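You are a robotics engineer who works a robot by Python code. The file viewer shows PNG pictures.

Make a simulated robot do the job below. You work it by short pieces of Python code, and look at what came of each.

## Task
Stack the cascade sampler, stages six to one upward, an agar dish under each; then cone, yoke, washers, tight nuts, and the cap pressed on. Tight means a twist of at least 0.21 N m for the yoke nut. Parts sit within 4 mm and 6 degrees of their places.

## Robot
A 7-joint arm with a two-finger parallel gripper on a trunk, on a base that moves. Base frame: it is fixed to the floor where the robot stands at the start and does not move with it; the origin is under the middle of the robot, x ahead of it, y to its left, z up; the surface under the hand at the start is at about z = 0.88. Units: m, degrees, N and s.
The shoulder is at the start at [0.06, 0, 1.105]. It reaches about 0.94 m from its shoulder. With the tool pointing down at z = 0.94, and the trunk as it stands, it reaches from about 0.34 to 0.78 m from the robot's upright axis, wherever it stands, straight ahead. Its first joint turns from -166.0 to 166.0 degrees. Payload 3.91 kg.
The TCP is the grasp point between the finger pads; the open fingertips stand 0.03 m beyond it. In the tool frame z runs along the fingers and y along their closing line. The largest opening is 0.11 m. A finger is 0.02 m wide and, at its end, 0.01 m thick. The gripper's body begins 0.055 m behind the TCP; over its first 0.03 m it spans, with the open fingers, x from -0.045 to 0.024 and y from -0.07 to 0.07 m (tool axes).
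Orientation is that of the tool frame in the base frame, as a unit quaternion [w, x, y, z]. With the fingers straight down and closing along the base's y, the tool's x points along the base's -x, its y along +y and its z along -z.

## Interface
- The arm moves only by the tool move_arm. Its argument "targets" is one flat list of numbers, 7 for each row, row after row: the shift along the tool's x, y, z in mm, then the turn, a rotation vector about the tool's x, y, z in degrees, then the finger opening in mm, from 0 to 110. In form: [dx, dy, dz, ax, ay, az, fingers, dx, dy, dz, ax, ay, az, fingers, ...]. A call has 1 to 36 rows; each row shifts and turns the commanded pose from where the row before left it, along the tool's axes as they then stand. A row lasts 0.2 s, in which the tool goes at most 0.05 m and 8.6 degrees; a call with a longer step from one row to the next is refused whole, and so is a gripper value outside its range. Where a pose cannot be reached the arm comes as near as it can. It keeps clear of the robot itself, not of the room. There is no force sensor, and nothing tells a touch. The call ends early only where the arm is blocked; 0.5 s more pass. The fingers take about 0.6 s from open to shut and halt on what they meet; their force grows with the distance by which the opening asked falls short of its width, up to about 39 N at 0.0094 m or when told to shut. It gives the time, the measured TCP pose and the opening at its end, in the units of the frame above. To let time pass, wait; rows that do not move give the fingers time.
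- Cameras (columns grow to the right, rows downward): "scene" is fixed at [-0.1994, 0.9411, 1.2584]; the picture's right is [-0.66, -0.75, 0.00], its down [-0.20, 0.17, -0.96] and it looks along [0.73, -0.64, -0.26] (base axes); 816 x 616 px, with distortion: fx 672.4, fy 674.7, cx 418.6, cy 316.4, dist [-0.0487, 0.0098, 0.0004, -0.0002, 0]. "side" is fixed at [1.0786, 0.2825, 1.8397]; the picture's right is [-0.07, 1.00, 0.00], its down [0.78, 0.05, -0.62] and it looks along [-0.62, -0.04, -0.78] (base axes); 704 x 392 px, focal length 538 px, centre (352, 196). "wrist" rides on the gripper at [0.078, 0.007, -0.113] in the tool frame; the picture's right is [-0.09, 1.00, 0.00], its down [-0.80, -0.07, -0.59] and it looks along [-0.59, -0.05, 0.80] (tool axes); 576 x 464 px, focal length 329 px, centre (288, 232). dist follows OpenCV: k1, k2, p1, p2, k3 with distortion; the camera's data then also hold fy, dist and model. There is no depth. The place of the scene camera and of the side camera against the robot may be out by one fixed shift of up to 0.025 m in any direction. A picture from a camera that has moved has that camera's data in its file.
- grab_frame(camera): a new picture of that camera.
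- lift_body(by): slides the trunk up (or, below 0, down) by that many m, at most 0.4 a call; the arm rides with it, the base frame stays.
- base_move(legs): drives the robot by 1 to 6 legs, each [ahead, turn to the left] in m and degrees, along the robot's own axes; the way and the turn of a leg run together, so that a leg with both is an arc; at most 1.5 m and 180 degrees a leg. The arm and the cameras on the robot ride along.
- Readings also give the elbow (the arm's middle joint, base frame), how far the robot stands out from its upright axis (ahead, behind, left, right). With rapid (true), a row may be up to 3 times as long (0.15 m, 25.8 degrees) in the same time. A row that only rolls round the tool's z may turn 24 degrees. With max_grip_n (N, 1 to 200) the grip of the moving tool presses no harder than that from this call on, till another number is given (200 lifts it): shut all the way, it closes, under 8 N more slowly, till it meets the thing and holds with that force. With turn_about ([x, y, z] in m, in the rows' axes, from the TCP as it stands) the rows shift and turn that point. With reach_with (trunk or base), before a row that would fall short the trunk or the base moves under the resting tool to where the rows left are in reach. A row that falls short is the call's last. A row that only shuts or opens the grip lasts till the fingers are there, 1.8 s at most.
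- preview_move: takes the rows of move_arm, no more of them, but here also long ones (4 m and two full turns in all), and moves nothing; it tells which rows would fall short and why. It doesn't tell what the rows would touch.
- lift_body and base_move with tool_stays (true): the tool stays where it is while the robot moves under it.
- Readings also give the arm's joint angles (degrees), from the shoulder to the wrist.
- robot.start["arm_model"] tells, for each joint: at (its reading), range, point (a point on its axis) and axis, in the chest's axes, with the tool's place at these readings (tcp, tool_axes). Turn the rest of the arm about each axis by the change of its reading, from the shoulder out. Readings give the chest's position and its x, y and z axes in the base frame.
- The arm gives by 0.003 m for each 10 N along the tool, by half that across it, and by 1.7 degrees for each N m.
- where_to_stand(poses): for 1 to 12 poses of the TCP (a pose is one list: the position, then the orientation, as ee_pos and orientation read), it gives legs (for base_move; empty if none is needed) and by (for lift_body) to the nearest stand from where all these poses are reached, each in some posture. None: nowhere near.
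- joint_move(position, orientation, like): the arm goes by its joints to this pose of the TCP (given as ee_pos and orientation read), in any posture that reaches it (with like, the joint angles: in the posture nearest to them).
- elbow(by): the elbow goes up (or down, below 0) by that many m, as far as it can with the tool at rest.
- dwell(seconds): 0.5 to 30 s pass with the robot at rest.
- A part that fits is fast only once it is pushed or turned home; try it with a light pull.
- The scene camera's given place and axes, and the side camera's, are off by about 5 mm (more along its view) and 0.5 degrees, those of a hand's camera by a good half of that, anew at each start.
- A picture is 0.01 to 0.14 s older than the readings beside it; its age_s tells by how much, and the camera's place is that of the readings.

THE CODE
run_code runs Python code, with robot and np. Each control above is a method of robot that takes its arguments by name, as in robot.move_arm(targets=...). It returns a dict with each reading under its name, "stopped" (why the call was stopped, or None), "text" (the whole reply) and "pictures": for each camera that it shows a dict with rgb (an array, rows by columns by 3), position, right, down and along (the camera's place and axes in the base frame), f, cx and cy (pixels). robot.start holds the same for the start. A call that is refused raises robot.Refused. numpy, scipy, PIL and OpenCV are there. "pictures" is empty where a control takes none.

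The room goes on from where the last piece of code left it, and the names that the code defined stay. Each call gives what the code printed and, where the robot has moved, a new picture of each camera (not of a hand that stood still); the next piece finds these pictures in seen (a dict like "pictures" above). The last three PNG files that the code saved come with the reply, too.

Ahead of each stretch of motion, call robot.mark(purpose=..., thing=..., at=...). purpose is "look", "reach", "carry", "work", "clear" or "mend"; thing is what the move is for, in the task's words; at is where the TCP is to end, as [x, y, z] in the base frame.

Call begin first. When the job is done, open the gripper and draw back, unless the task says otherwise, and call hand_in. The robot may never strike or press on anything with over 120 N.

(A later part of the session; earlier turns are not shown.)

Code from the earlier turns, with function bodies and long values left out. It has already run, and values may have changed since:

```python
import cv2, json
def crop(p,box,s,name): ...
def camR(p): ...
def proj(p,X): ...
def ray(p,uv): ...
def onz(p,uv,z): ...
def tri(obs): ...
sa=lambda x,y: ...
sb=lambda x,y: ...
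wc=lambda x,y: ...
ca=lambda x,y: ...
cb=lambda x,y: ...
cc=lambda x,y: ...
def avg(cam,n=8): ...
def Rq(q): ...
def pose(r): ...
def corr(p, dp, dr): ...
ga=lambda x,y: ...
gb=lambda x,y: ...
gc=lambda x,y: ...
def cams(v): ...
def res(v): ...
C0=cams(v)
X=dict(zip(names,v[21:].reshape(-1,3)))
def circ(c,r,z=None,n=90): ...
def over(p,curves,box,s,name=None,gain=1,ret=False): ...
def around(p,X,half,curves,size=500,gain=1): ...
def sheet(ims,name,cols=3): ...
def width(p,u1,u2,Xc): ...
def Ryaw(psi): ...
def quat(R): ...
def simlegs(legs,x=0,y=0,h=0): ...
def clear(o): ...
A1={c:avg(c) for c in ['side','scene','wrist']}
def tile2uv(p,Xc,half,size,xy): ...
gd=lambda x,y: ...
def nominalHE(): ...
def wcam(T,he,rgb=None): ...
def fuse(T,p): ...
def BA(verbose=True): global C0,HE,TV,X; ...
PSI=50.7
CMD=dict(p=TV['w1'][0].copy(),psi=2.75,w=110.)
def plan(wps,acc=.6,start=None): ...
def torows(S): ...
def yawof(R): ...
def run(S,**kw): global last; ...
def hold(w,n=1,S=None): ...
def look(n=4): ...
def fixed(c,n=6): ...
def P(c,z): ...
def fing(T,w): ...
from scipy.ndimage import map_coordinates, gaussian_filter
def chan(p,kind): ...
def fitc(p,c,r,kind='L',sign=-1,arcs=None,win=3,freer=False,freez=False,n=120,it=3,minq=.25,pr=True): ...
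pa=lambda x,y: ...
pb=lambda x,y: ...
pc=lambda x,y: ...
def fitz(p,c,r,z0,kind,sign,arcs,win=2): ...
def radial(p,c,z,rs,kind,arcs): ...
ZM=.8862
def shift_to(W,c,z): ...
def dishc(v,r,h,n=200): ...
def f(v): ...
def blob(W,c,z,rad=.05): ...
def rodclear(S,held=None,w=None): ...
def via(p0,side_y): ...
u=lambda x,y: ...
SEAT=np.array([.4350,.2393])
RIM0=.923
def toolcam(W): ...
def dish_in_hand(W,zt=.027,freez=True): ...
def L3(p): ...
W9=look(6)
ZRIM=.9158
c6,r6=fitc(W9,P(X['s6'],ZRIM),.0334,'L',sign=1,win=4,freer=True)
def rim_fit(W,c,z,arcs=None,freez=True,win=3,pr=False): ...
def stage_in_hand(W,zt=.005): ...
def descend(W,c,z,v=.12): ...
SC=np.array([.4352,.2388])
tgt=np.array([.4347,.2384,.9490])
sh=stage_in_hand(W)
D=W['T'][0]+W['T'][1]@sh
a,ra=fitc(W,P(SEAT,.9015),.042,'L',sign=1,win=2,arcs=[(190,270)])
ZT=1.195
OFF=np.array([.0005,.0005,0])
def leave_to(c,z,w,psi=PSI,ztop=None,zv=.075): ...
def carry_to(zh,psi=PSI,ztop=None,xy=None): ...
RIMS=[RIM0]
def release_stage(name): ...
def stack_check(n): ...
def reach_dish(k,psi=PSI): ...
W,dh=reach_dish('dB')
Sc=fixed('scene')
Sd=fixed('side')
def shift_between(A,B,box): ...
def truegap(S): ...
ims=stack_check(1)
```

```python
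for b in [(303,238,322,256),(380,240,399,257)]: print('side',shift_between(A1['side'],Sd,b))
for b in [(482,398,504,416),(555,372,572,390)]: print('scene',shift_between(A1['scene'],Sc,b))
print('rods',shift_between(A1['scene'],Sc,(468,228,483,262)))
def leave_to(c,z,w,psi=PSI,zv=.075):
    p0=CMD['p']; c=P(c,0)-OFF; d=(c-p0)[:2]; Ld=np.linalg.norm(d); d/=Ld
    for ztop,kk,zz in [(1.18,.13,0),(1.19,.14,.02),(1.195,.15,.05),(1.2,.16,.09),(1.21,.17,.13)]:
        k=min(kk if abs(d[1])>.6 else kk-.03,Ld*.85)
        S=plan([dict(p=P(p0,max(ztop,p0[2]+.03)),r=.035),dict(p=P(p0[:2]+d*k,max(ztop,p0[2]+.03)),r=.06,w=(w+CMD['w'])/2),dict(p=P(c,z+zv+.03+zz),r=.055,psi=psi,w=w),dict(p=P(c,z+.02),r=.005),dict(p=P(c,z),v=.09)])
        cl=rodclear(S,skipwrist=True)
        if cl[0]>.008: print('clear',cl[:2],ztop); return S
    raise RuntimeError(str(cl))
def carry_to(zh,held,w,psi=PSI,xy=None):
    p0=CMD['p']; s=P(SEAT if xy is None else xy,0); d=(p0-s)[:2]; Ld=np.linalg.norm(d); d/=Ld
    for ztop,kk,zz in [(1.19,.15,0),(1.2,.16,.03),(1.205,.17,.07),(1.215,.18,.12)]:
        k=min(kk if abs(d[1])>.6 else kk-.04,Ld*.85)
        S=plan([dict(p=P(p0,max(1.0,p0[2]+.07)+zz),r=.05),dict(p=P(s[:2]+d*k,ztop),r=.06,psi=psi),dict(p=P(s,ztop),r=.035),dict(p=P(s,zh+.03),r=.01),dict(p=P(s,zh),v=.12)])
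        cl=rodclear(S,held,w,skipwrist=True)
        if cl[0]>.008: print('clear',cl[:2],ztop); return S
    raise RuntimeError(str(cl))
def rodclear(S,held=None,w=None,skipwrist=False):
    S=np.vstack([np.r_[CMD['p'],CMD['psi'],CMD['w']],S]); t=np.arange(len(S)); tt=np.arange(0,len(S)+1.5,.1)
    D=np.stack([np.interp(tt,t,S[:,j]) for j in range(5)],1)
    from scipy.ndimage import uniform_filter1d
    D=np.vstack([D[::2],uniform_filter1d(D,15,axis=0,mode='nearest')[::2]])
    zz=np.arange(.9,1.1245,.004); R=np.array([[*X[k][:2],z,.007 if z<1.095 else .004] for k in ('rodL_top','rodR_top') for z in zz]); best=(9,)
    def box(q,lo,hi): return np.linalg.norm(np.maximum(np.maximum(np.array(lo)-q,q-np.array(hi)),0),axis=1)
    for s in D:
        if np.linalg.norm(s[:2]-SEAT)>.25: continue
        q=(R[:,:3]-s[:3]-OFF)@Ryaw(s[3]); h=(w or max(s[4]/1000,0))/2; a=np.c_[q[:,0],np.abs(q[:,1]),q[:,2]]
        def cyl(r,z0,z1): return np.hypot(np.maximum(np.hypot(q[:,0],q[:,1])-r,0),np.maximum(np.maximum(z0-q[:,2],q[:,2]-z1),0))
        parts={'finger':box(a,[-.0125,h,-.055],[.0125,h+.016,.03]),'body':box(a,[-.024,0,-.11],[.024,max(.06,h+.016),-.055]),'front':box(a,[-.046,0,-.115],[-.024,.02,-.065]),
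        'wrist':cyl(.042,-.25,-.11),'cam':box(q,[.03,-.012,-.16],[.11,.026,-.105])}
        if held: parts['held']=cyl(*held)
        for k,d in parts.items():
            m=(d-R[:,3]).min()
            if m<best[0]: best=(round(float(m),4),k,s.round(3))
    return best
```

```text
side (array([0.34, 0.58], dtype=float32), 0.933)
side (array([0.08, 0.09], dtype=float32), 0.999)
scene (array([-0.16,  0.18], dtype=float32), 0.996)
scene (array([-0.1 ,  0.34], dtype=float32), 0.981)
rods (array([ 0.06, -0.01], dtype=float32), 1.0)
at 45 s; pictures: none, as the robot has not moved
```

```python
def grip_dish():
    run(hold(0),max_grip_n=14); assert .053<last['width']<.057
    W=look(3); dh=dish_in_hand(W,freez=False); dz=dish_in_hand(W); print('held',dh,dz); return dh
def hover_dish(n,dh):
    zr=RIMS[n]; zf=zr-.0045+.0362
    S=carry_to(zf+.016,(.028,.02,.037),.055,xy=SC-(Ryaw(PSI)@dh)[:2])
    robot.mark(purpose="carry",thing="agar dish",at=L3(P(SEAT,zf)))
    run(S); W=look(5)
    dh=dish_in_hand(W,freez=False); dz=dish_in_hand(W); D=W['T'][0]+W['T'][1]@dh
    cs,_=fitc(W,P(SEAT,zr),.0334,'L',sign=1,win=2.5,arcs=[(130,330)])
    cz,_=fitc(W,cs,.0334,'L',sign=1,win=1.6,arcs=[(130,330)],freez=True)
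    co,_=fitc(W,cs,.0363,'L',sign=0,win=1.5,arcs=[(130,330)])
    print('in hand',dh,dz,'TCP',W['T'][0],'dish-seat mm',((D-cs)[:2]*1000).round(1))
    over(W,[circ(cs,.0363),circ(cs,.0334),circ(D,.0261),circ(D,.0275,zr-.0045)],(190,70,390,260),5,'a.png')
    return W,D,cs,zf
SC=np.array([.4349,.2385]); RIMS=[RIM0,.9455]
dh=grip_dish()
W,D,cs,zf=hover_dish(1,dh)
```

```text
t 47.2 rows 1 cmd [0.4898 0.069  0.923 ] 50.7 err mm [ 1.4  0.4 -1.3] deg [ 0.05  0.15 -0.03] width 0.0546 stopped None q [30.3, 35.6, 5.5, 109.6, -5.6, 35.3, -69.2]
held [-0.0001  0.0001  0.027 ] [0.0001 0.0001 0.0266]
clear (0.0134, 'front') 1.19
t 50.8 rows 15 cmd [0.4349 0.2384 0.9932] 50.7 err mm [ 0.8  0.8 -1.4] deg [ 0.05  0.15 -0.03] width 0.0546 stopped None q [17.1, 18.0, 13.0, 125.9, -6.6, 36.9, -47.3]
fit [0.4349 0.2387 0.9455] r 0.03340 n 57 / 67 med px 0.10
fit [0.435  0.2389 0.9445] r 0.03340 n 57 / 67 med px 0.10
fit [0.435  0.2388 0.9455] r 0.03630 n 42 / 67 med px 0.11
in hand [-0.0003 -0.      0.027 ] [-0.      0.0002  0.0264] TCP [0.4351 0.2397 0.9915] dish-seat mm [0.3 1.2]
at 51 s; pictures: scene, wrist, side, a.png
```

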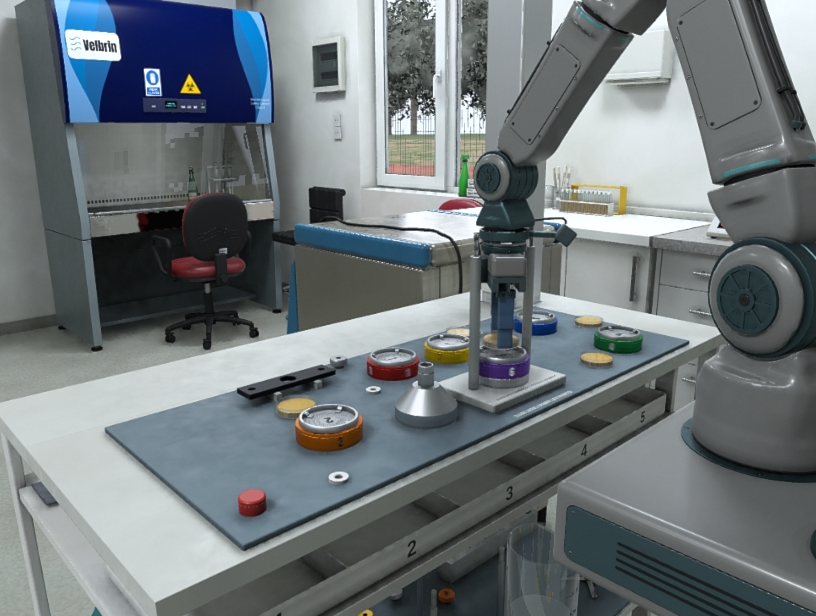

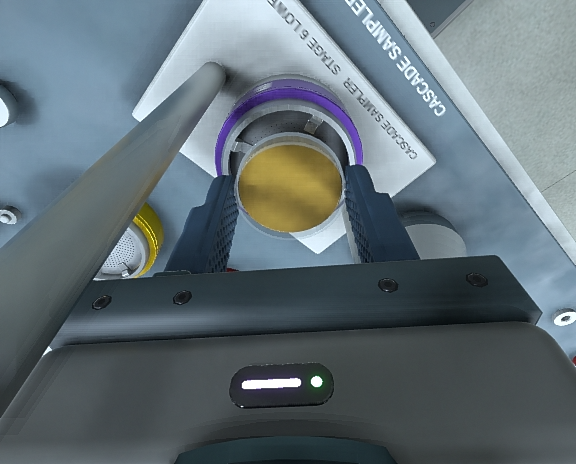

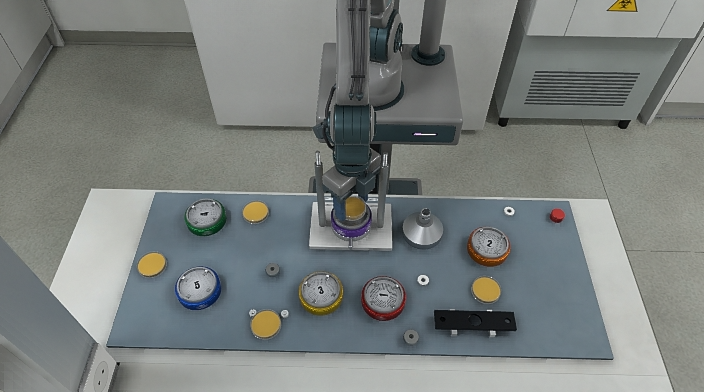

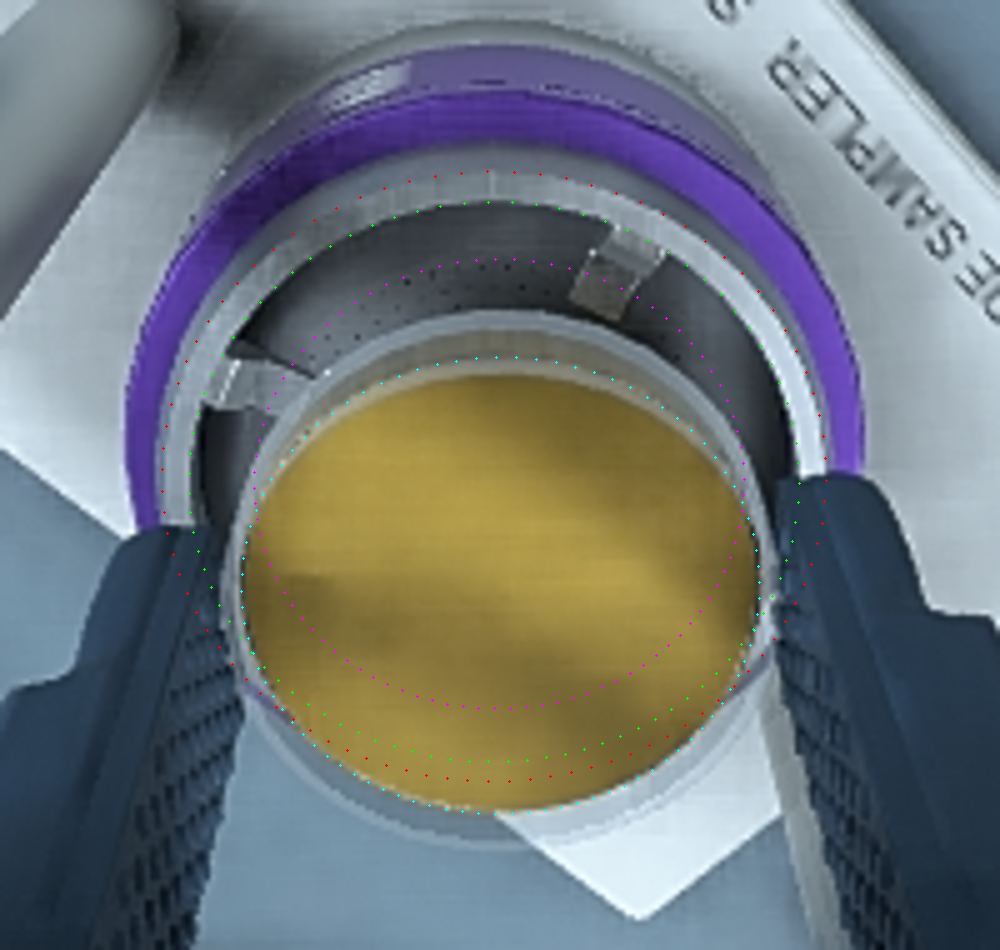

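```python
def set_dish(n,W,D,cs,zf):
    tgt=CMD['p']-np.r_[(D-cs)[:2]*.5,0]; tgt[2]=zf+.0002
    run(plan([dict(p=P(tgt,tgt[2]+.007),v=.05,r=.003),dict(p=tgt,v=.03)]))
    W=look(4); dh=dish_in_hand(W,freez=False); D=W['T'][0]+W['T'][1]@dh
    cs,_=fitc(W,P(SEAT,W['T'][0][2]-.032),.0334,'L',sign=1,win=2.5,arcs=[(160,300)],pr=False)
    print('dish-seat mm',((D-cs)[:2]*1000).round(1),'dz',W['T'][0][2]-CMD['p'][2])
    assert np.linalg.norm((D-cs)[:2])<.002 and W['T'][0][2]-CMD['p'][2]<.0025
    robot.mark(purpose="clear",thing="agar dish",at=L3(CMD['p']))
    run(hold(68)); W=look(4)
    cd,_=fitc(W,P(D,W['T'][0][2]-.027),.0261,'R',win=3,pr=False); print('after release, dish in tool',W['T'][1].T@(cd-W['T'][0]))
    return over(W,[circ(cs,.0334),circ(cd,.0261)],(190,80,390,280),3,ret=True)
def reach_stage(k,name,psi=PSI):
    S=leave_to(X[k],.9210,104,psi); pv=robot.preview_move(targets=torows(S))['text']; assert 'every row' in pv,pv
    robot.mark(purpose="reach",thing=name,at=L3(P(X[k],.9205)))
    run(S); W=look(4); sh=stage_in_hand(W); print('stage in tool',sh)
    return W,sh
def footprint(k,psi,w):
    """least gap between the open fingertips at part k and the other things on the mat"""
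    R=Ryaw(psi); pts=np.array([[x,s*(w/2+y),0] for x in np.linspace(-.01,.01,5) for y in (0,.005,.011) for s in (1,-1)])@R.T+P(X[k],0); out=[]
    for j,r in RAD.items():
        if j!=k and j not in GONE: out.append((round(float(np.linalg.norm(pts[:,:2]-X[j][:2],axis=1).min()-r),4),j))
    return sorted(out)[:2]
X['n1']=np.array([.6418,.0675,.8935]); X['n2']=np.array([.6398,.128,.8935])
for i,t in enumerate(np.linspace(-.07,.07,15)): X['y%d'%i]=X['yokeC']+t*(X['yokeL']-X['yokeR'])/.12
X['st1']=onz(C0['scene'],ca(945,322),.899); X['st2']=onz(C0['scene'],ca(1187,248),.899); print(X['st1'],X['st2'])
RAD={**{k:.042 for k in ['s1','s2','s3','s4','s5','cone']},**{k:.0275 for k in ['dA','dC','dD','dE']},'nutL':.014,'nutR':.014,'wash1':.0113,'wash2':.0113,'cap':.0145,'n1':.007,'n2':.007,'st1':.007,'st2':.007,**{'y%d'%i:.019 for i in range(15)}}
GONE=set()
for k,w in [('s5',.104),('s4',.104),('s3',.104),('s2',.104),('s1',.104),('dA',.074),('dC',.074),('dD',.074),('dE',.074)]: print(k,footprint(k,PSI,w))
im=set_dish(1,W,D,cs,zf)
W,sh=reach_stage('s5','stage five')
sheet([im,over(W,[circ(W['T'][0]+W['T'][1]@sh,.0334)],(160,80,420,300),3,ret=True)],'a.png',2)
```

```text
[0.6084 0.5143 0.899 ] [0.6122 0.4443 0.899 ]
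s5 [(0.0755, 'nutR'), (0.0778, 'dC')]
s4 [(0.0282, 'dA'), (0.0559, 'dC')]
s3 [(0.0104, 'n2'), (0.0277, 'dD')]
s2 [(0.0203, 'dE'), (0.0384, 'wash2')]
s1 [(0.0187, 'wash1'), (0.042, 's3')]
dA [(0.0204, 's4'), (0.1157, 'nutR')]
dC [(0.0564, 's4'), (0.0614, 's5')]
dD [(-0.005, 'n2'), (0.0273, 's3')]
dE [(0.0087, 'y8'), (0.0098, 'y7')]
t 51.7 rows 3 cmd [0.4347 0.2378 0.9774] 50.7 err mm [ 0.7  1.7 -1.2] deg [-0.1   0.21 -0.13] width 0.0546 stopped None q [16.7, 19.8, 12.5, 126.5, -7.4, 34.5, -46.7]
dish-seat mm [ 0.3 -0.4] dz -0.0014935380980511948
t 52.3 rows 1 cmd [0.4347 0.2378 0.9774] 50.7 err mm [ 0.7  1.8 -1.1] deg [-0.1   0.21 -0.13] width 0.0674 stopped None q [16.7, 19.8, 12.5, 126.5, -7.5, 34.4, -46.7]
after release, dish in tool [ 0.     -0.0004  0.027 ]
clear (0.0101, 'wrist') 1.18
t 56.3 rows 17 cmd [ 0.601  -0.0458  0.921 ] 50.7 err mm [ 0.6  0.9 -0.3] deg [-0.31  0.11 -0.03] width 0.1034 stopped None q [34.0, 53.4, 4.4, 72.7, -4.7, 54.0, -76.6]
fit [ 0.0009  0.0006 -0.005 ] r 0.03340 n 76 / 120 med px 0.29
fit [ 0.0013  0.0005 -0.0056] r 0.03340 n 76 / 120 med px 0.10
stage in tool [-0.0013  0.0005  0.0056]
at 56 s; pictures: scene, wrist, side, a.png
```

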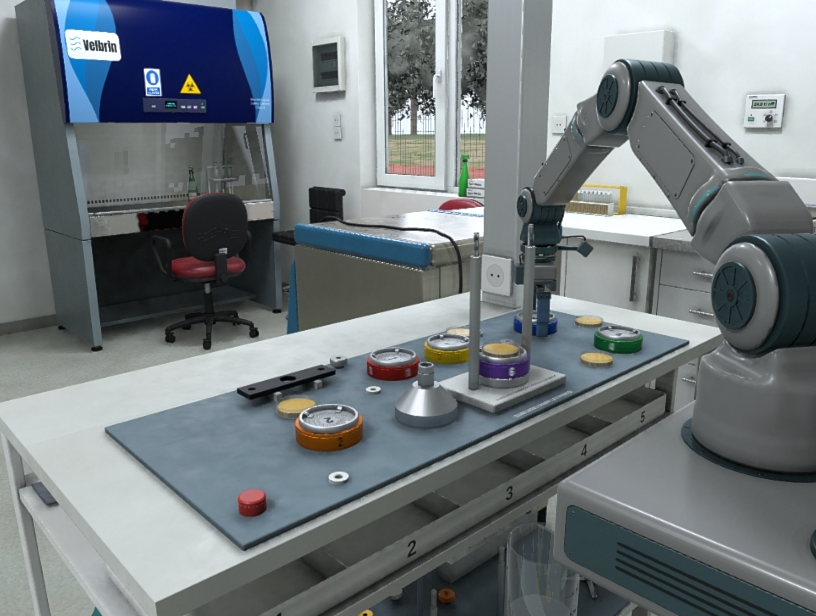

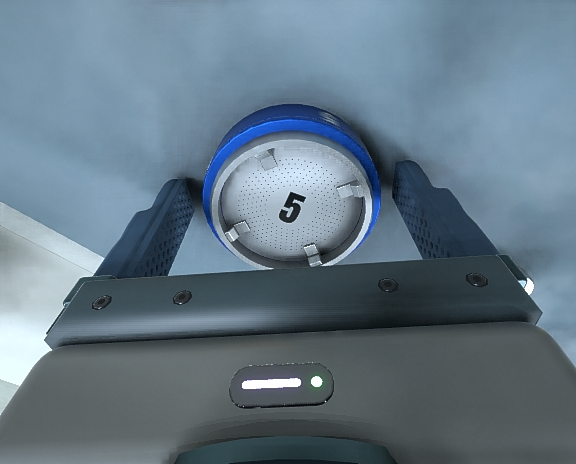

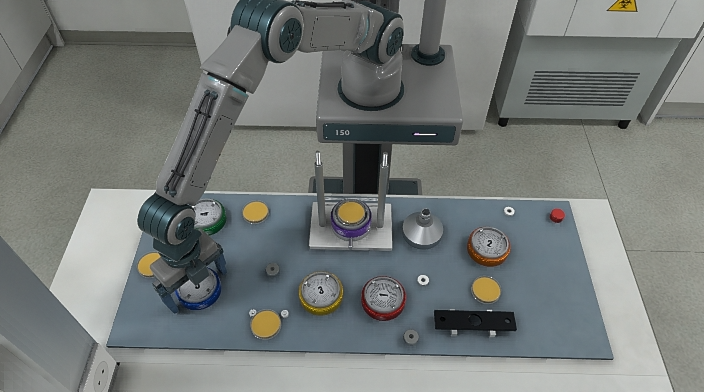

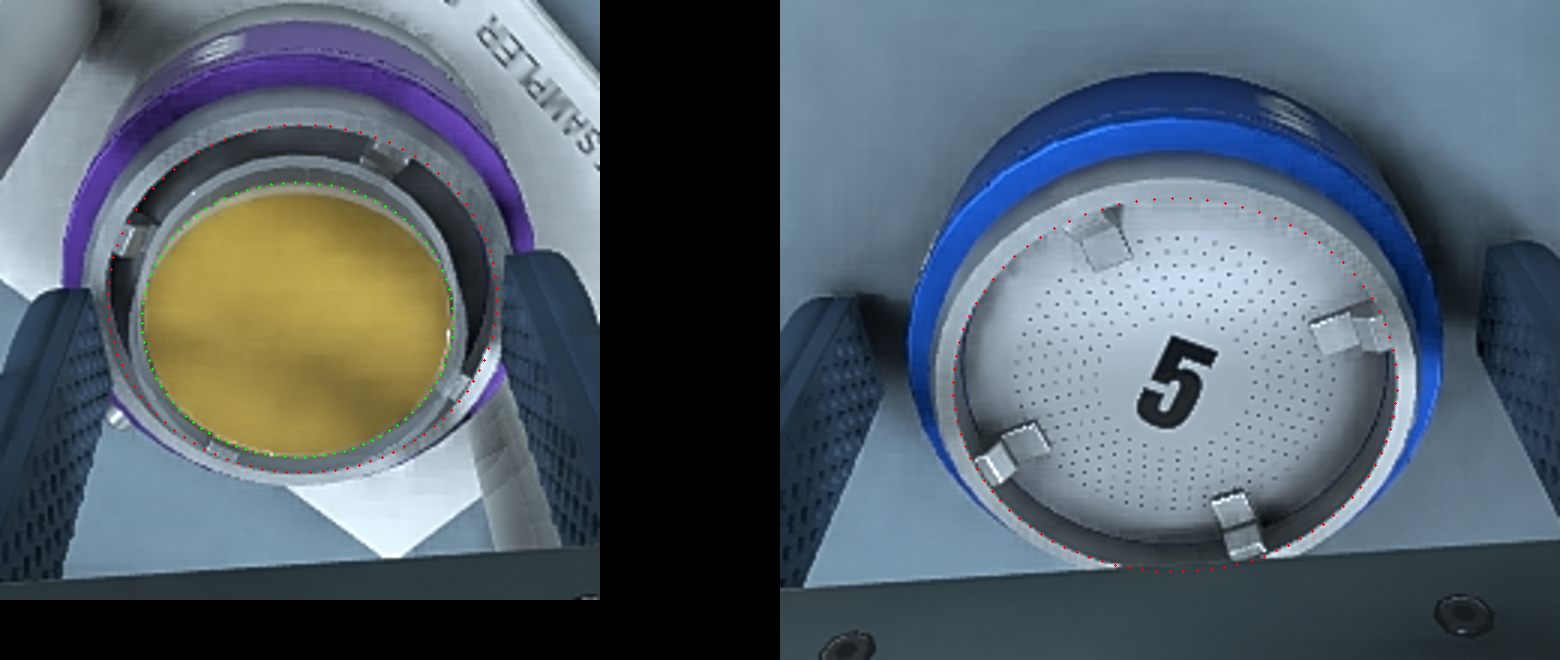

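```python
for rr in (.0368,.0372,.0376):
    a,_=fitc(W9,P(c6,ZRIM-.0075),rr,'S',sign=1,win=2.5,arcs=[(175,285)],pr=False); print(rr,(a-c6)[:2]*1000)
def rbias(rr): return (fitc(W9,P(c6,ZRIM-.0075),rr,'S',sign=1,win=2.5,arcs=[(175,285)],pr=False)[0]-c6)[:2]@np.array([.633,.774])
RB=.0372-rbias(.0372); RB-=rbias(RB); print(RB,rbias(RB))
def grip_stage():
    run(hold(0),max_grip_n=30); assert .080<last['width']<.085
    W=look(3); sh=stage_in_hand(W); print('held',sh); return sh
def hover_stage(n,sh,name):
    zr=RIMS[n]; zf=zr+PITCH+sh[2]
    S=carry_to(zf+.03,(.042,.004,.035),.083,xy=SC-(Ryaw(PSI)@sh)[:2])
    robot.mark(purpose="carry",thing=name,at=L3(P(SEAT,zf)))
    run(S); W=look(5); sh=stage_in_hand(W); D=W['T'][0]+W['T'][1]@sh
    z=zr+(W['T'][0][2]-CMD['p'][2]+.0005)
    cs,_=fitc(W,P(SEAT,z-.0075),RB,'S',sign=1,win=3,arcs=[(185,275)])
    print('in hand',sh,'TCP',W['T'][0],'stage-seat mm',((D-cs)[:2]*1000).round(1))
    im=over(W,[circ(cs,RB),circ(D,.0334)],(180,60,400,280),4,ret=True)
    return W,D,cs,zr+PITCH+sh[2],im
PITCH=.0225
sh=grip_stage()
W,D,cs,zf,im=hover_stage(1,sh,'stage five'); im.save('a.png'); print(zf)
```

```text
0.0368 [-0.7433 -0.4429]
0.0372 [-0.4516 -0.1385]
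0.0376 [-0.1277  0.1256]
0.03758568021980111 3.4819785065014537e-06
t 57.7 rows 1 cmd [ 0.601  -0.0458  0.921 ] 50.7 err mm [ 0.1  1.2 -0.3] deg [-0.1  -0.05 -0.03] width 0.0836 stopped None q [34.2, 53.4, 4.6, 72.8, -4.6, 54.0, -76.7]
fit [ 0.001   0.0001 -0.005 ] r 0.03340 n 74 / 120 med px 0.18
fit [ 0.0013 -0.     -0.0053] r 0.03340 n 75 / 120 med px 0.10
held [-0.0012 -0.      0.0053]
clear (0.0098, 'held') 1.2
t 61.6 rows 17 cmd [0.4341 0.2375 1.0033] 50.7 err mm [-0.6  1.  -2. ] deg [-0.1  -0.05 -0.03] width 0.0834 stopped None q [16.4, 16.5, 12.0, 125.8, -5.6, 38.1, -48.4]
fit [ 0.0011  0.     -0.005 ] r 0.03340 n 80 / 120 med px 0.19
fit [ 0.0013 -0.     -0.0053] r 0.03340 n 79 / 120 med px 0.10
fit [0.4353 0.2392 0.9366] r 0.03759 n 30 / 30 med px 0.10
in hand [-0.0013 -0.      0.0053] TCP [0.4336 0.2391 1.0014] stage-seat mm [-0.9  0.9]
0.9733452570832551
at 62 s; pictures: scene, wrist, side, a.png
```

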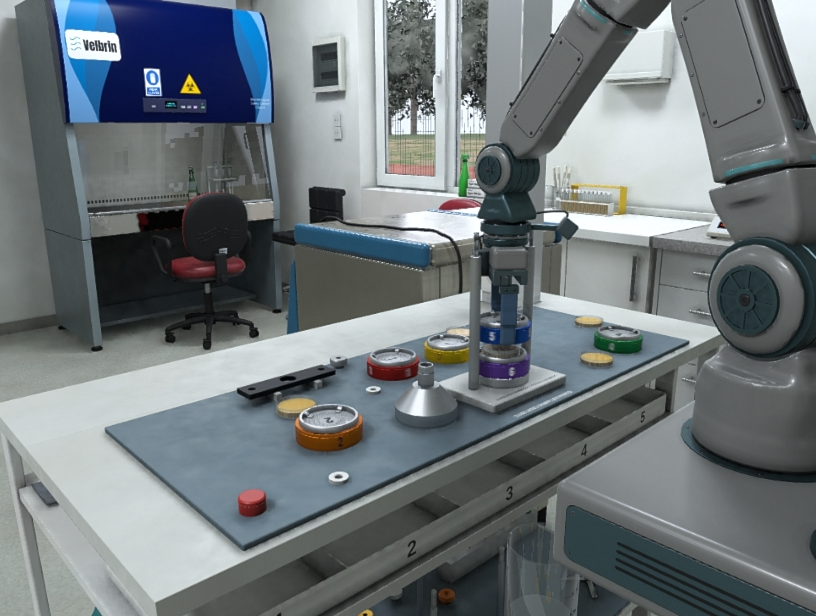

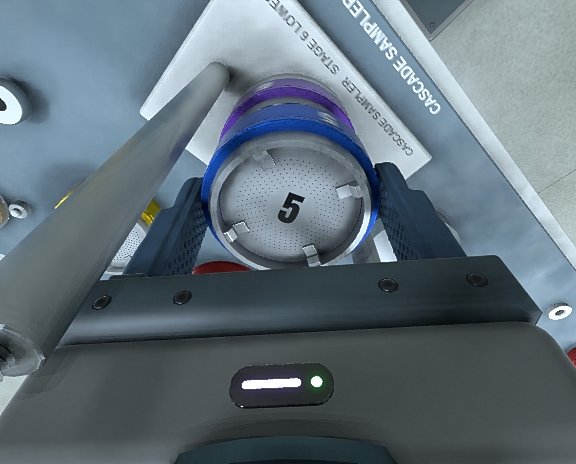

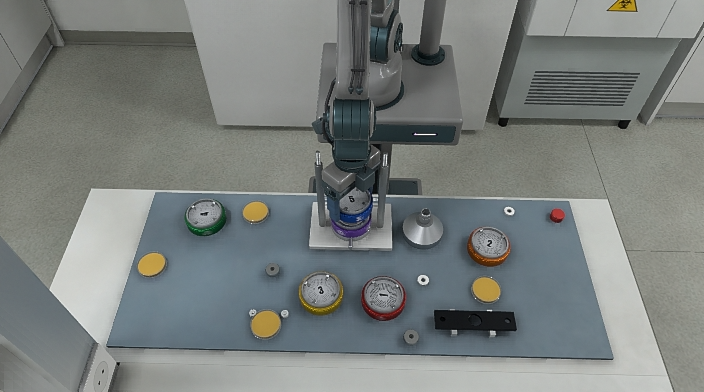

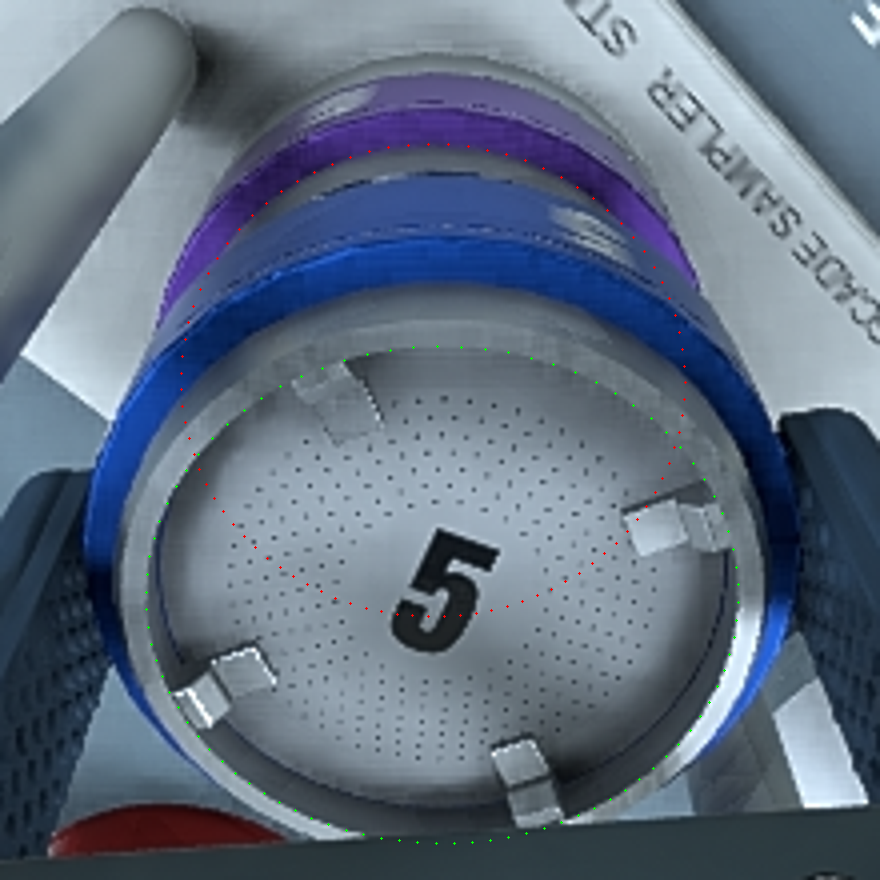

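```python
def set_stage(n,W,D,cs,zf,name):
    tgt=CMD['p']-np.r_[(D-cs)[:2]*.6,0]; tgt[2]=zf-.0002
    run(plan([dict(p=P(tgt,tgt[2]+.013),v=.07,r=.004),dict(p=tgt,v=.03)]))
    W=look(3); sh=stage_in_hand(W); dz=W['T'][0][2]-CMD['p'][2]; print('seated: in hand',sh,'dz',dz)
    assert dz<.003
    robot.mark(purpose="clear",thing=name,at=L3(CMD['p']))
    run(hold(96)); W=look(4); sh=stage_in_hand(W); print('after release',sh,'rim z by command',CMD['p'][2]-sh[2],'by reading',W['T'][0][2]-sh[2])
    return CMD['p'][2]-sh[2]
def reach_dish(k,psi=PSI,w=74):
    S=leave_to(X[k],ZM+.0371,w,psi); pv=robot.preview_move(targets=torows(S))['text']; assert 'every row' in pv,pv
    robot.mark(purpose="reach",thing="agar dish",at=L3(P(X[k],ZM+.0368)))
    run(S); W=look(4); dh=dish_in_hand(W); print('dish in tool',dh,dish_in_hand(W,freez=False))
    return W,dh
zr=set_stage(1,W,D,cs,zf,'stage five'); GONE|={'s5'}
W,dh=reach_dish('dA')
ims=stack_check(2); sheet(ims,'a.png',2)
```

```text
t 62.7 rows 4 cmd [0.4346 0.237  0.9731] 50.7 err mm [-0.2  0.7 -0.1] deg [-0.1  -0.05 -0.03] width 0.0834 stopped None q [17.4, 20.3, 13.2, 126.9, -8.4, 33.5, -46.0]
fit [ 0.0012  0.0001 -0.005 ] r 0.03340 n 77 / 120 med px 0.20
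fit [ 0.0014  0.     -0.0054] r 0.03340 n 77 / 120 med px 0.10
seated: in hand [-0.0014  0.      0.0054] dz -0.0003914296899940606
t 63.3 rows 1 cmd [0.4346 0.237  0.9731] 50.7 err mm [-1.3  0.5 -0.6] deg [-0.1  -0.05 -0.03] width 0.0966 stopped None q [17.4, 20.4, 13.1, 127.0, -8.5, 33.4, -45.9]
fit [ 0.0019 -0.0001 -0.005 ] r 0.03340 n 76 / 120 med px 0.31
fit [ 0.0012  0.0001 -0.0041] r 0.03340 n 79 / 120 med px 0.10
after release [-0.0012  0.0001  0.0041] rim z by command 0.9690328265642036 by reading 0.9680995125176515
clear (0.0094, 'wrist') 1.18
t 66.8 rows 15 cmd [0.4086 0.0301 0.9233] 50.7 err mm [ 0.2  1.4 -0.2] deg [ 0.1   0.05 -0.03] width 0.0745 stopped None q [36.0, 30.2, 1.2, 120.4, -1.2, 29.6, -82.0]
dish in tool [ 0.0009 -0.0006  0.0268] [ 0.0008 -0.0006  0.027 ]
rim by scene [0.4341 0.2385 0.9673]
at 67 s; pictures: scene, wrist, side, a.png
```

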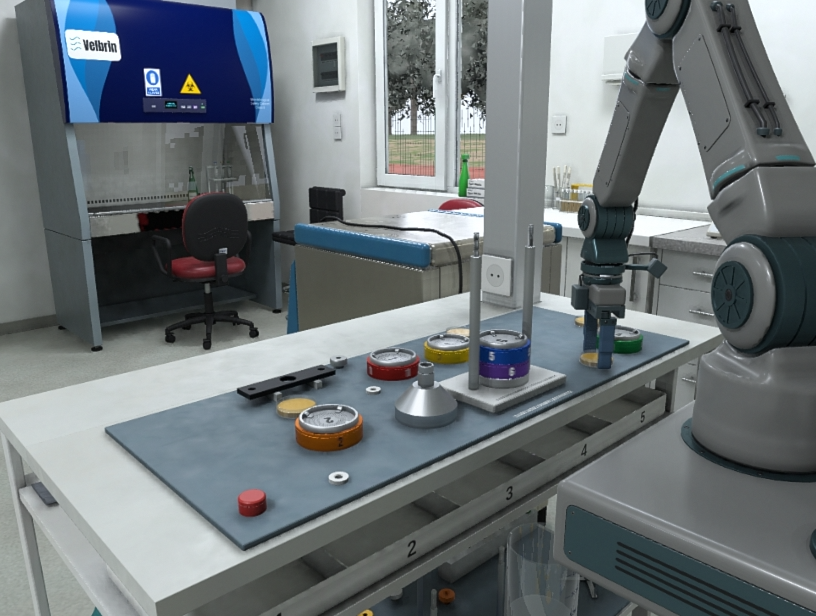

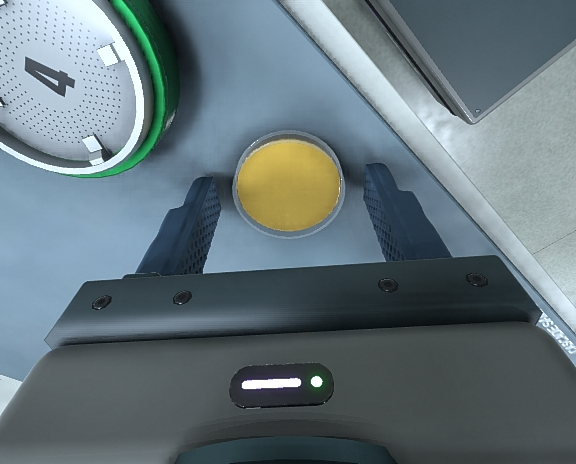

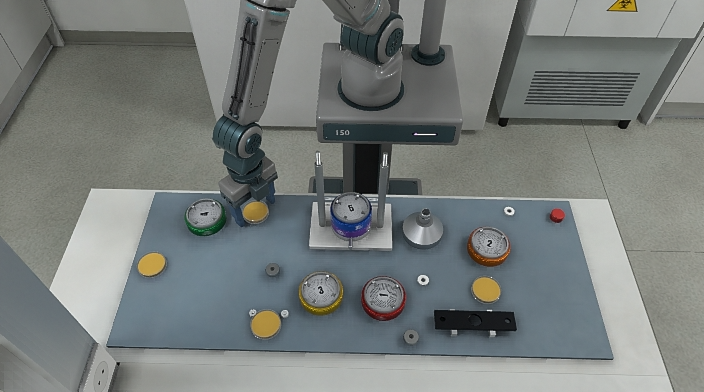

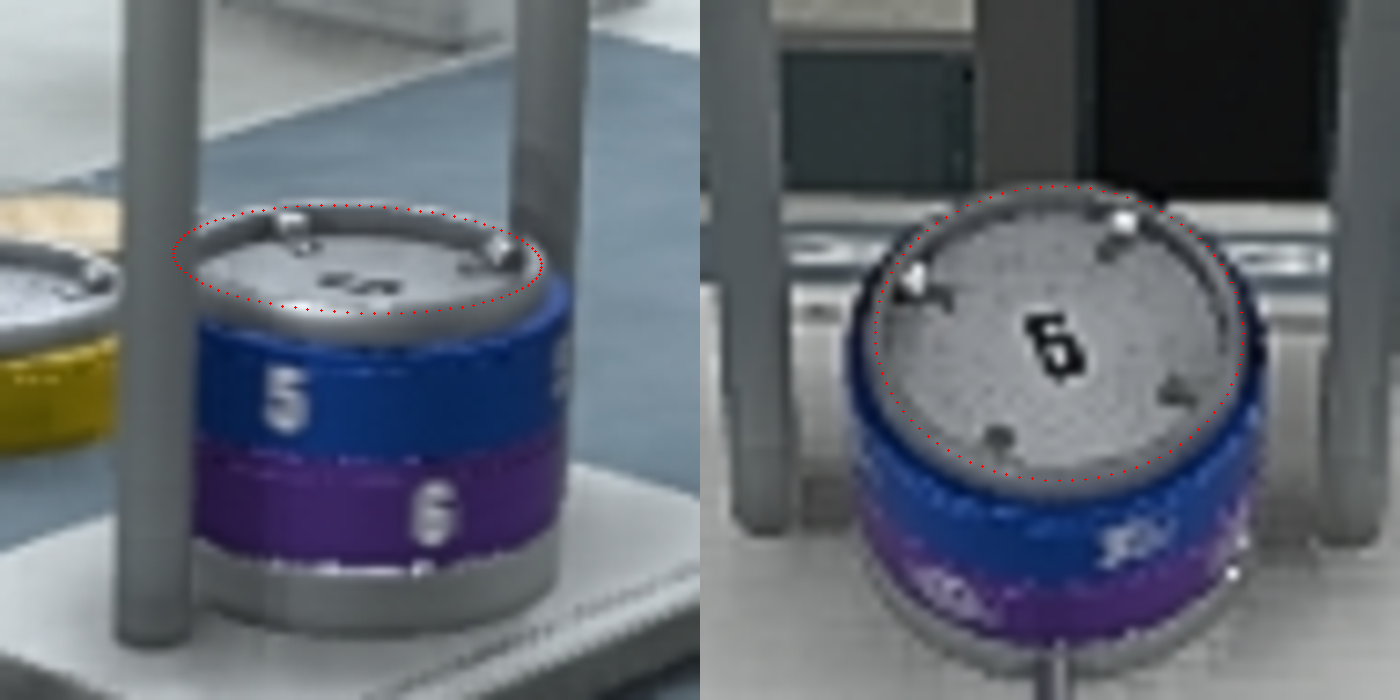

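```python
RIMS=[RIM0,.9455,.9683]; GONE|={'dA'}
dh=grip_dish()
W,D,cs,zf=hover_dish(2,dh); print(zf)
```

```text
t 68.6 rows 1 cmd [0.4086 0.0301 0.9233] 50.7 err mm [ 0.7  1.3 -0.1] deg [ 0.1   0.05 -0.03] width 0.0553 stopped None q [36.0, 30.2, 1.2, 120.3, -1.2, 29.6, -81.9]
held [0.001  0.0001 0.027 ] [0.001  0.0001 0.0269]
clear (0.0126, 'body') 1.19
t 72.0 rows 15 cmd [0.4356 0.2392 1.016 ] 50.7 err mm [ 0.8 -0.4 -1.3] deg [0.   0.   0.07] width 0.0553 stopped None q [16.9, 15.2, 12.5, 124.8, -5.1, 40.5, -49.0]
fit [0.4352 0.2394 0.9683] r 0.03340 n 54 / 67 med px 0.18
fit [0.4355 0.2397 0.9667] r 0.03340 n 56 / 67 med px 0.10
fit [0.4354 0.2393 0.9683] r 0.03630 n 47 / 67 med px 0.21
in hand [ 0.001  -0.0002  0.027 ] [ 0.0008 -0.0003  0.0272] TCP [0.4361 0.2396 1.0153] dish-seat mm [ 0.4 -0.7]
1.0
at 72 s; pictures: scene, wrist, side, a.png
```

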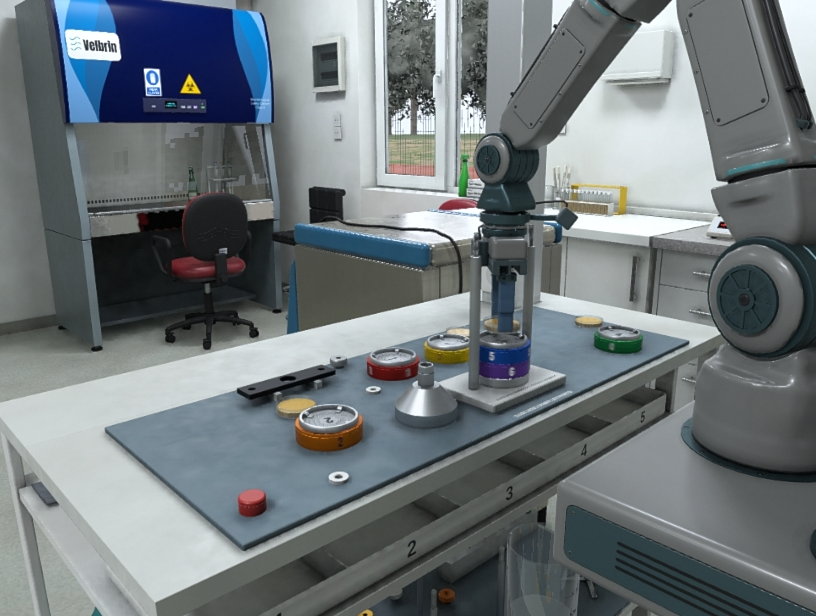

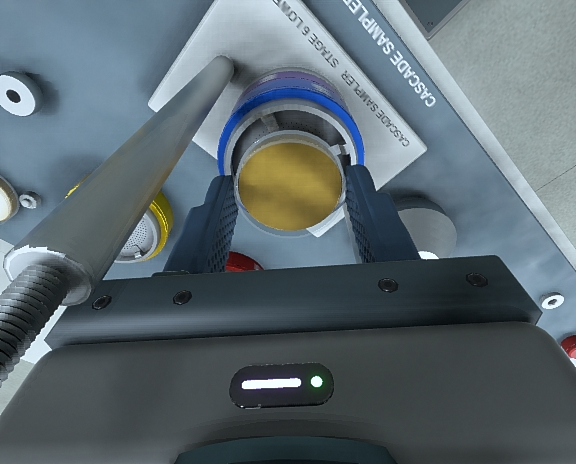

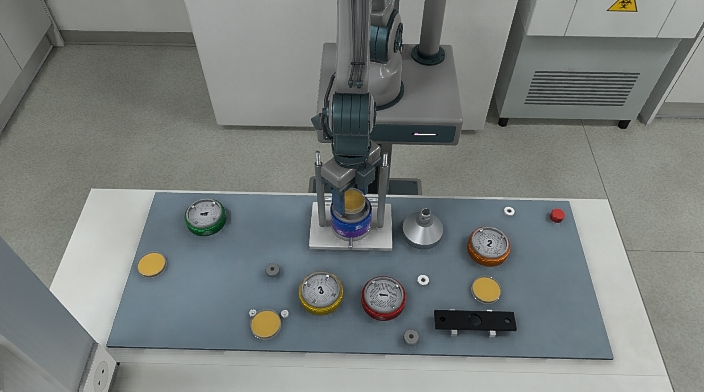

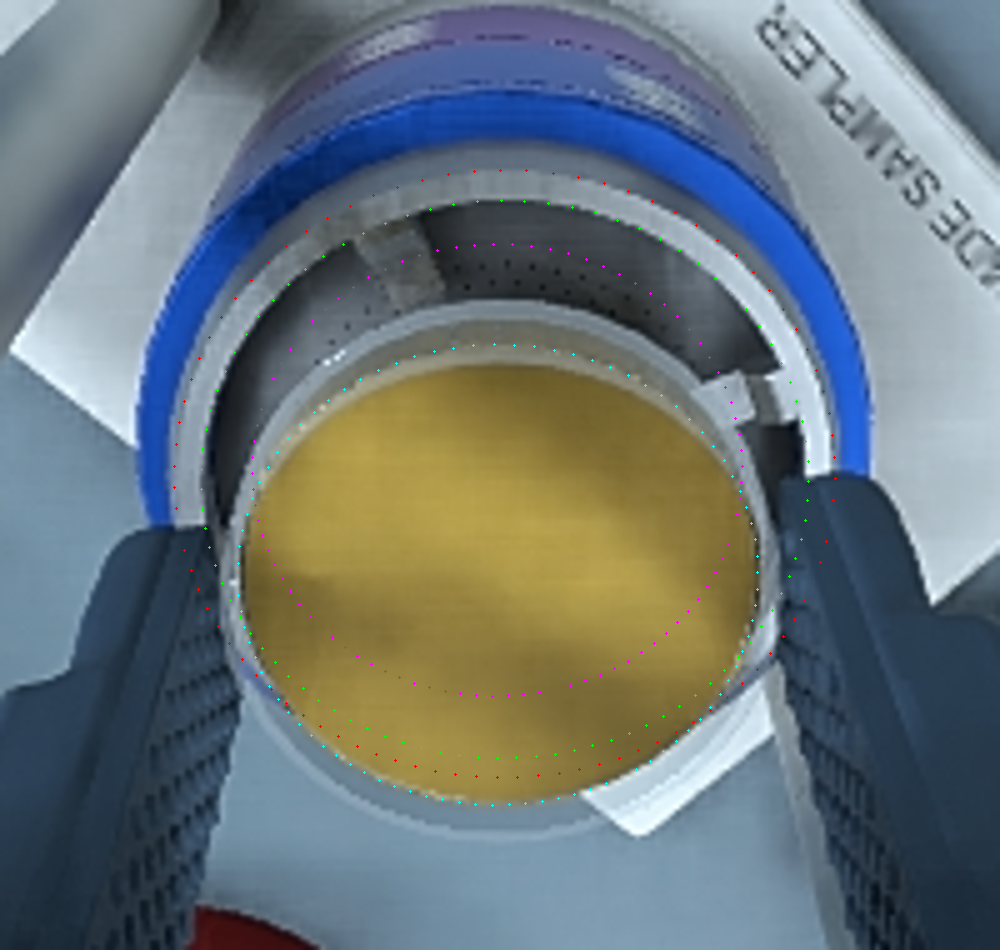

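```python
im=set_dish(2,W,D,cs,zf-.0002)
W,sh=reach_stage('s4','stage four')
sheet([im,over(W,[circ(W['T'][0]+W['T'][1]@sh,.0334)],(160,80,420,300),3,ret=True)],'a.png',2)
```

```text
t 72.9 rows 3 cmd [0.4354 0.2396 1.    ] 50.7 err mm [ 0.8  0.  -0.1] deg [0.   0.   0.07] width 0.0553 stopped None q [18.3, 17.1, 14.4, 125.6, -6.9, 38.0, -47.1]
dish-seat mm [-0.5 -0.2] dz 9.147392235364649e-05
t 73.4 rows 1 cmd [0.4354 0.2396 1.    ] 50.7 err mm [ 0.9  0.2 -0.2] deg [0.   0.   0.07] width 0.0681 stopped None q [18.3, 17.1, 14.3, 125.6, -6.9, 38.0, -47.2]
after release, dish in tool [0.0008 0.0003 0.027 ]
clear (0.0124, 'body') 1.18
t 77.2 rows 16 cmd [ 0.4323 -0.0701  0.921 ] 50.7 err mm [ 0.1  0.7 -1.2] deg [ 0.26 -0.01 -0.13] width 0.1034 stopped None q [43.4, 38.2, 0.3, 104.5, -0.1, 37.5, -91.1]
fit [-0.0013  0.     -0.005 ] r 0.03340 n 51 / 120 med px 0.55
fit [-0.0017 -0.0001 -0.0045] r 0.03340 n 55 / 120 med px 0.51
stage in tool [ 0.0017 -0.0001  0.0045]
at 77 s; pictures: scene, wrist, side, a.png
```

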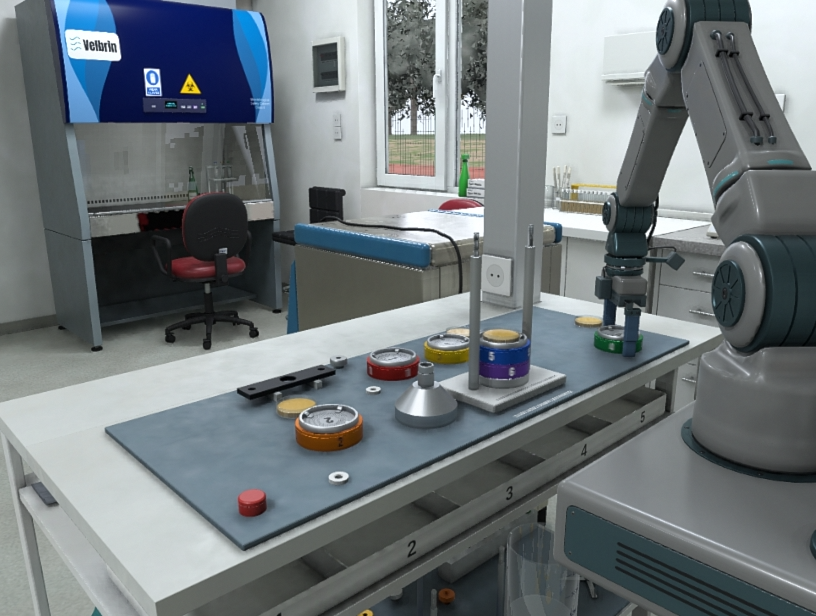

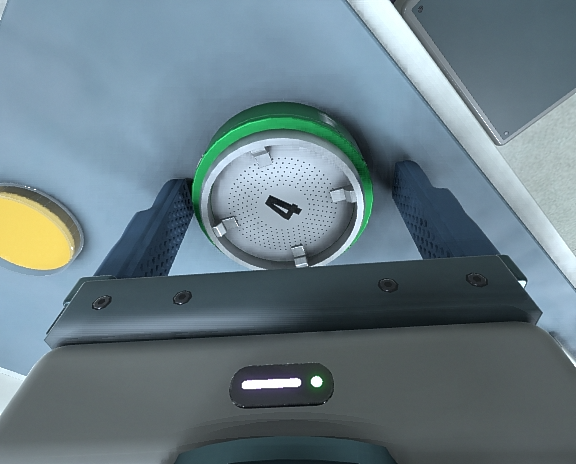

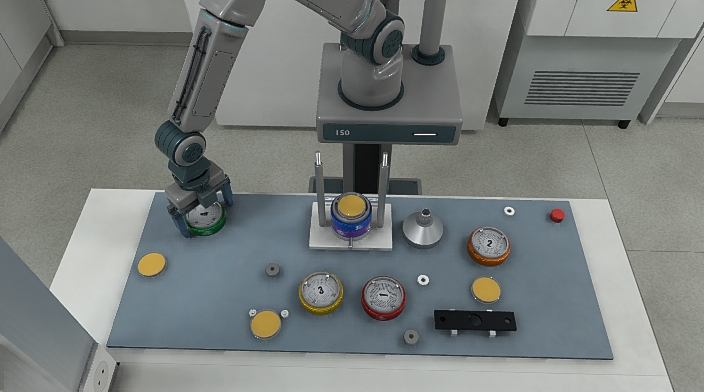

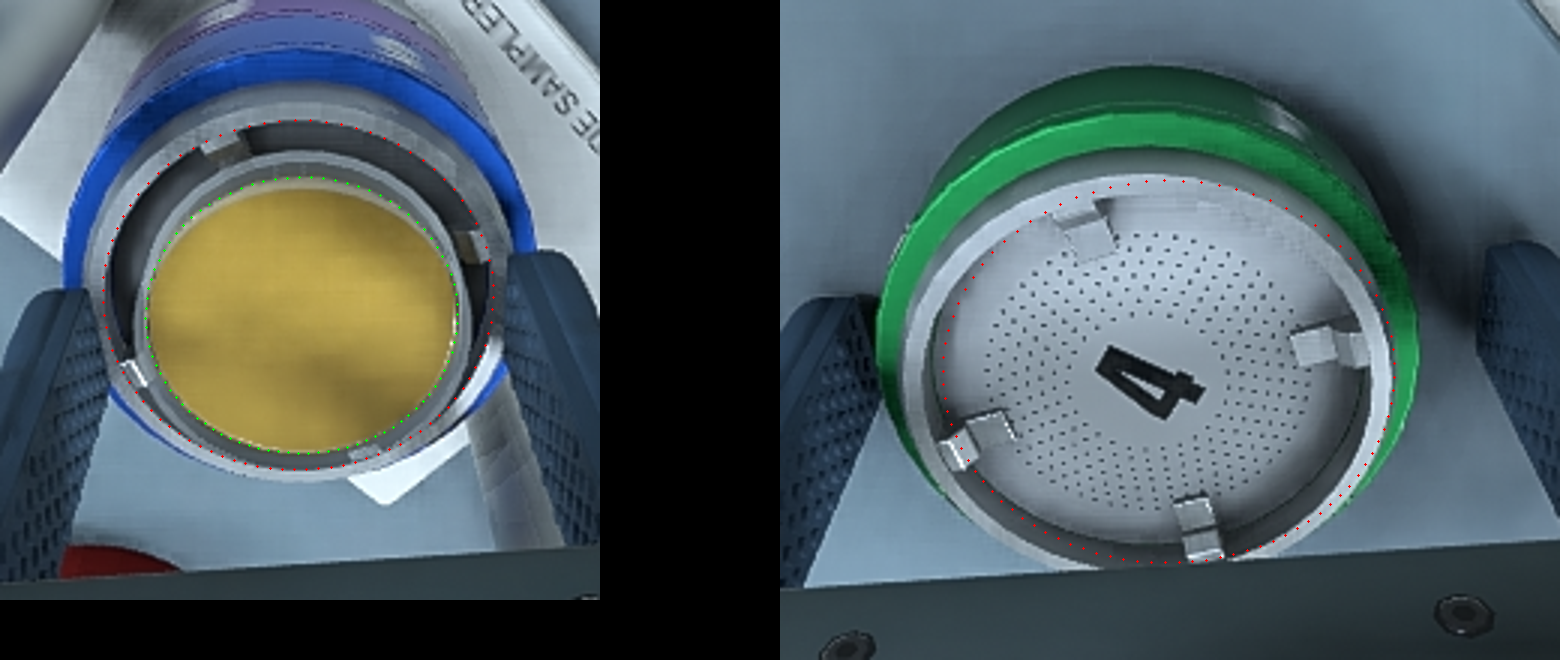

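```python
def coarse(p,c,z,rng=.006,arcs=None):
    I=gaussian_filter(chan(p,'L'),.8); th=np.radians(np.arange(0,360,4.)); e=np.stack([np.cos(th),np.sin(th),0*th],1); best=(-1e9,)
    for dx in np.arange(-rng,rng+1e-6,.00075):
        for dy in np.arange(-rng,rng+1e-6,.00075):
            cc=P(c,z)+[dx,dy,0]; f=lambda r:map_coordinates(I,(proj(p,cc+r*e)-.5).T[::-1],order=1,mode='nearest')
            m=f(.0348); s=np.clip(m-f(.032),-30,30).mean()+np.clip(m-f(.0378),-30,30).mean()
            if s>best[0]: best=(s,cc)
    return best[1]
def stage_in_hand(W,zt=.005):
    q=toolcam(W); c=coarse(q,[0,0],-zt,.0045); a=rim_fit(q,c,-zt,win=2.5,pr=False)
    return Ryaw(0).T@a
print('now',stage_in_hand(W))
for k,vs in [('s3',['w1','w5']),('s1',['w0','w1']),('s2',['w1','w2'])]:
    out=[]
    for vv in vs:
        c=coarse(C0[vv],X[k],ZRIM-.0003); c,_=fitc(C0[vv],c,.0363,'L',sign=-1,win=1.5,pr=False); out.append(c); print(k,vv,c,X[k])
    X[k]=np.r_[np.mean(out,0)[:2],X[k][2]]
sh=grip_stage()
W,D,cs,zf,im=hover_stage(2,sh,'stage four'); im.save('a.png'); print(zf)
```

```text
now [ 0.0002 -0.0035  0.0041]
s3 w1 [0.5957 0.1924 0.9155] [0.5956 0.1929 0.9093]
s3 w5 [0.5954 0.1925 0.9155] [0.5956 0.1929 0.9093]
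s1 w0 [0.5979 0.3129 0.9155] [0.5966 0.3125 0.9093]
s1 w1 [0.5979 0.3125 0.9155] [0.5966 0.3125 0.9093]
s2 w1 [0.465  0.5231 0.9155] [0.4643 0.5227 0.9094]
s2 w2 [0.4648 0.5228 0.9155] [0.4643 0.5227 0.9094]
t 78.4 rows 1 cmd [ 0.4323 -0.0701  0.921 ] 50.7 err mm [ 0.3  0.5 -0.7] deg [ 0.05 -0.1  -0.03] width 0.0832 stopped None q [43.5, 38.1, 0.3, 104.6, -0.1, 37.4, -91.1]
held [ 0.0004 -0.0001  0.0041]
clear (0.01, 'held') 1.2
t 82.1 rows 16 cmd [0.4351 0.2389 1.0249] 50.7 err mm [ 1.2 -0.2  0.4] deg [ 0.1   0.05 -0.13] width 0.0832 stopped None q [17.7, 14.2, 13.2, 124.1, -4.5, 42.2, -49.5]
fit [0.4352 0.2386 0.9616] r 0.03759 n 30 / 30 med px 0.10
in hand [ 0.0004 -0.0001  0.0041] TCP [0.4363 0.2383 1.0252] stage-seat mm [ 0.9 -0.7]
0.9949426530659681
at 82 s; pictures: scene, wrist, side, a.png
```

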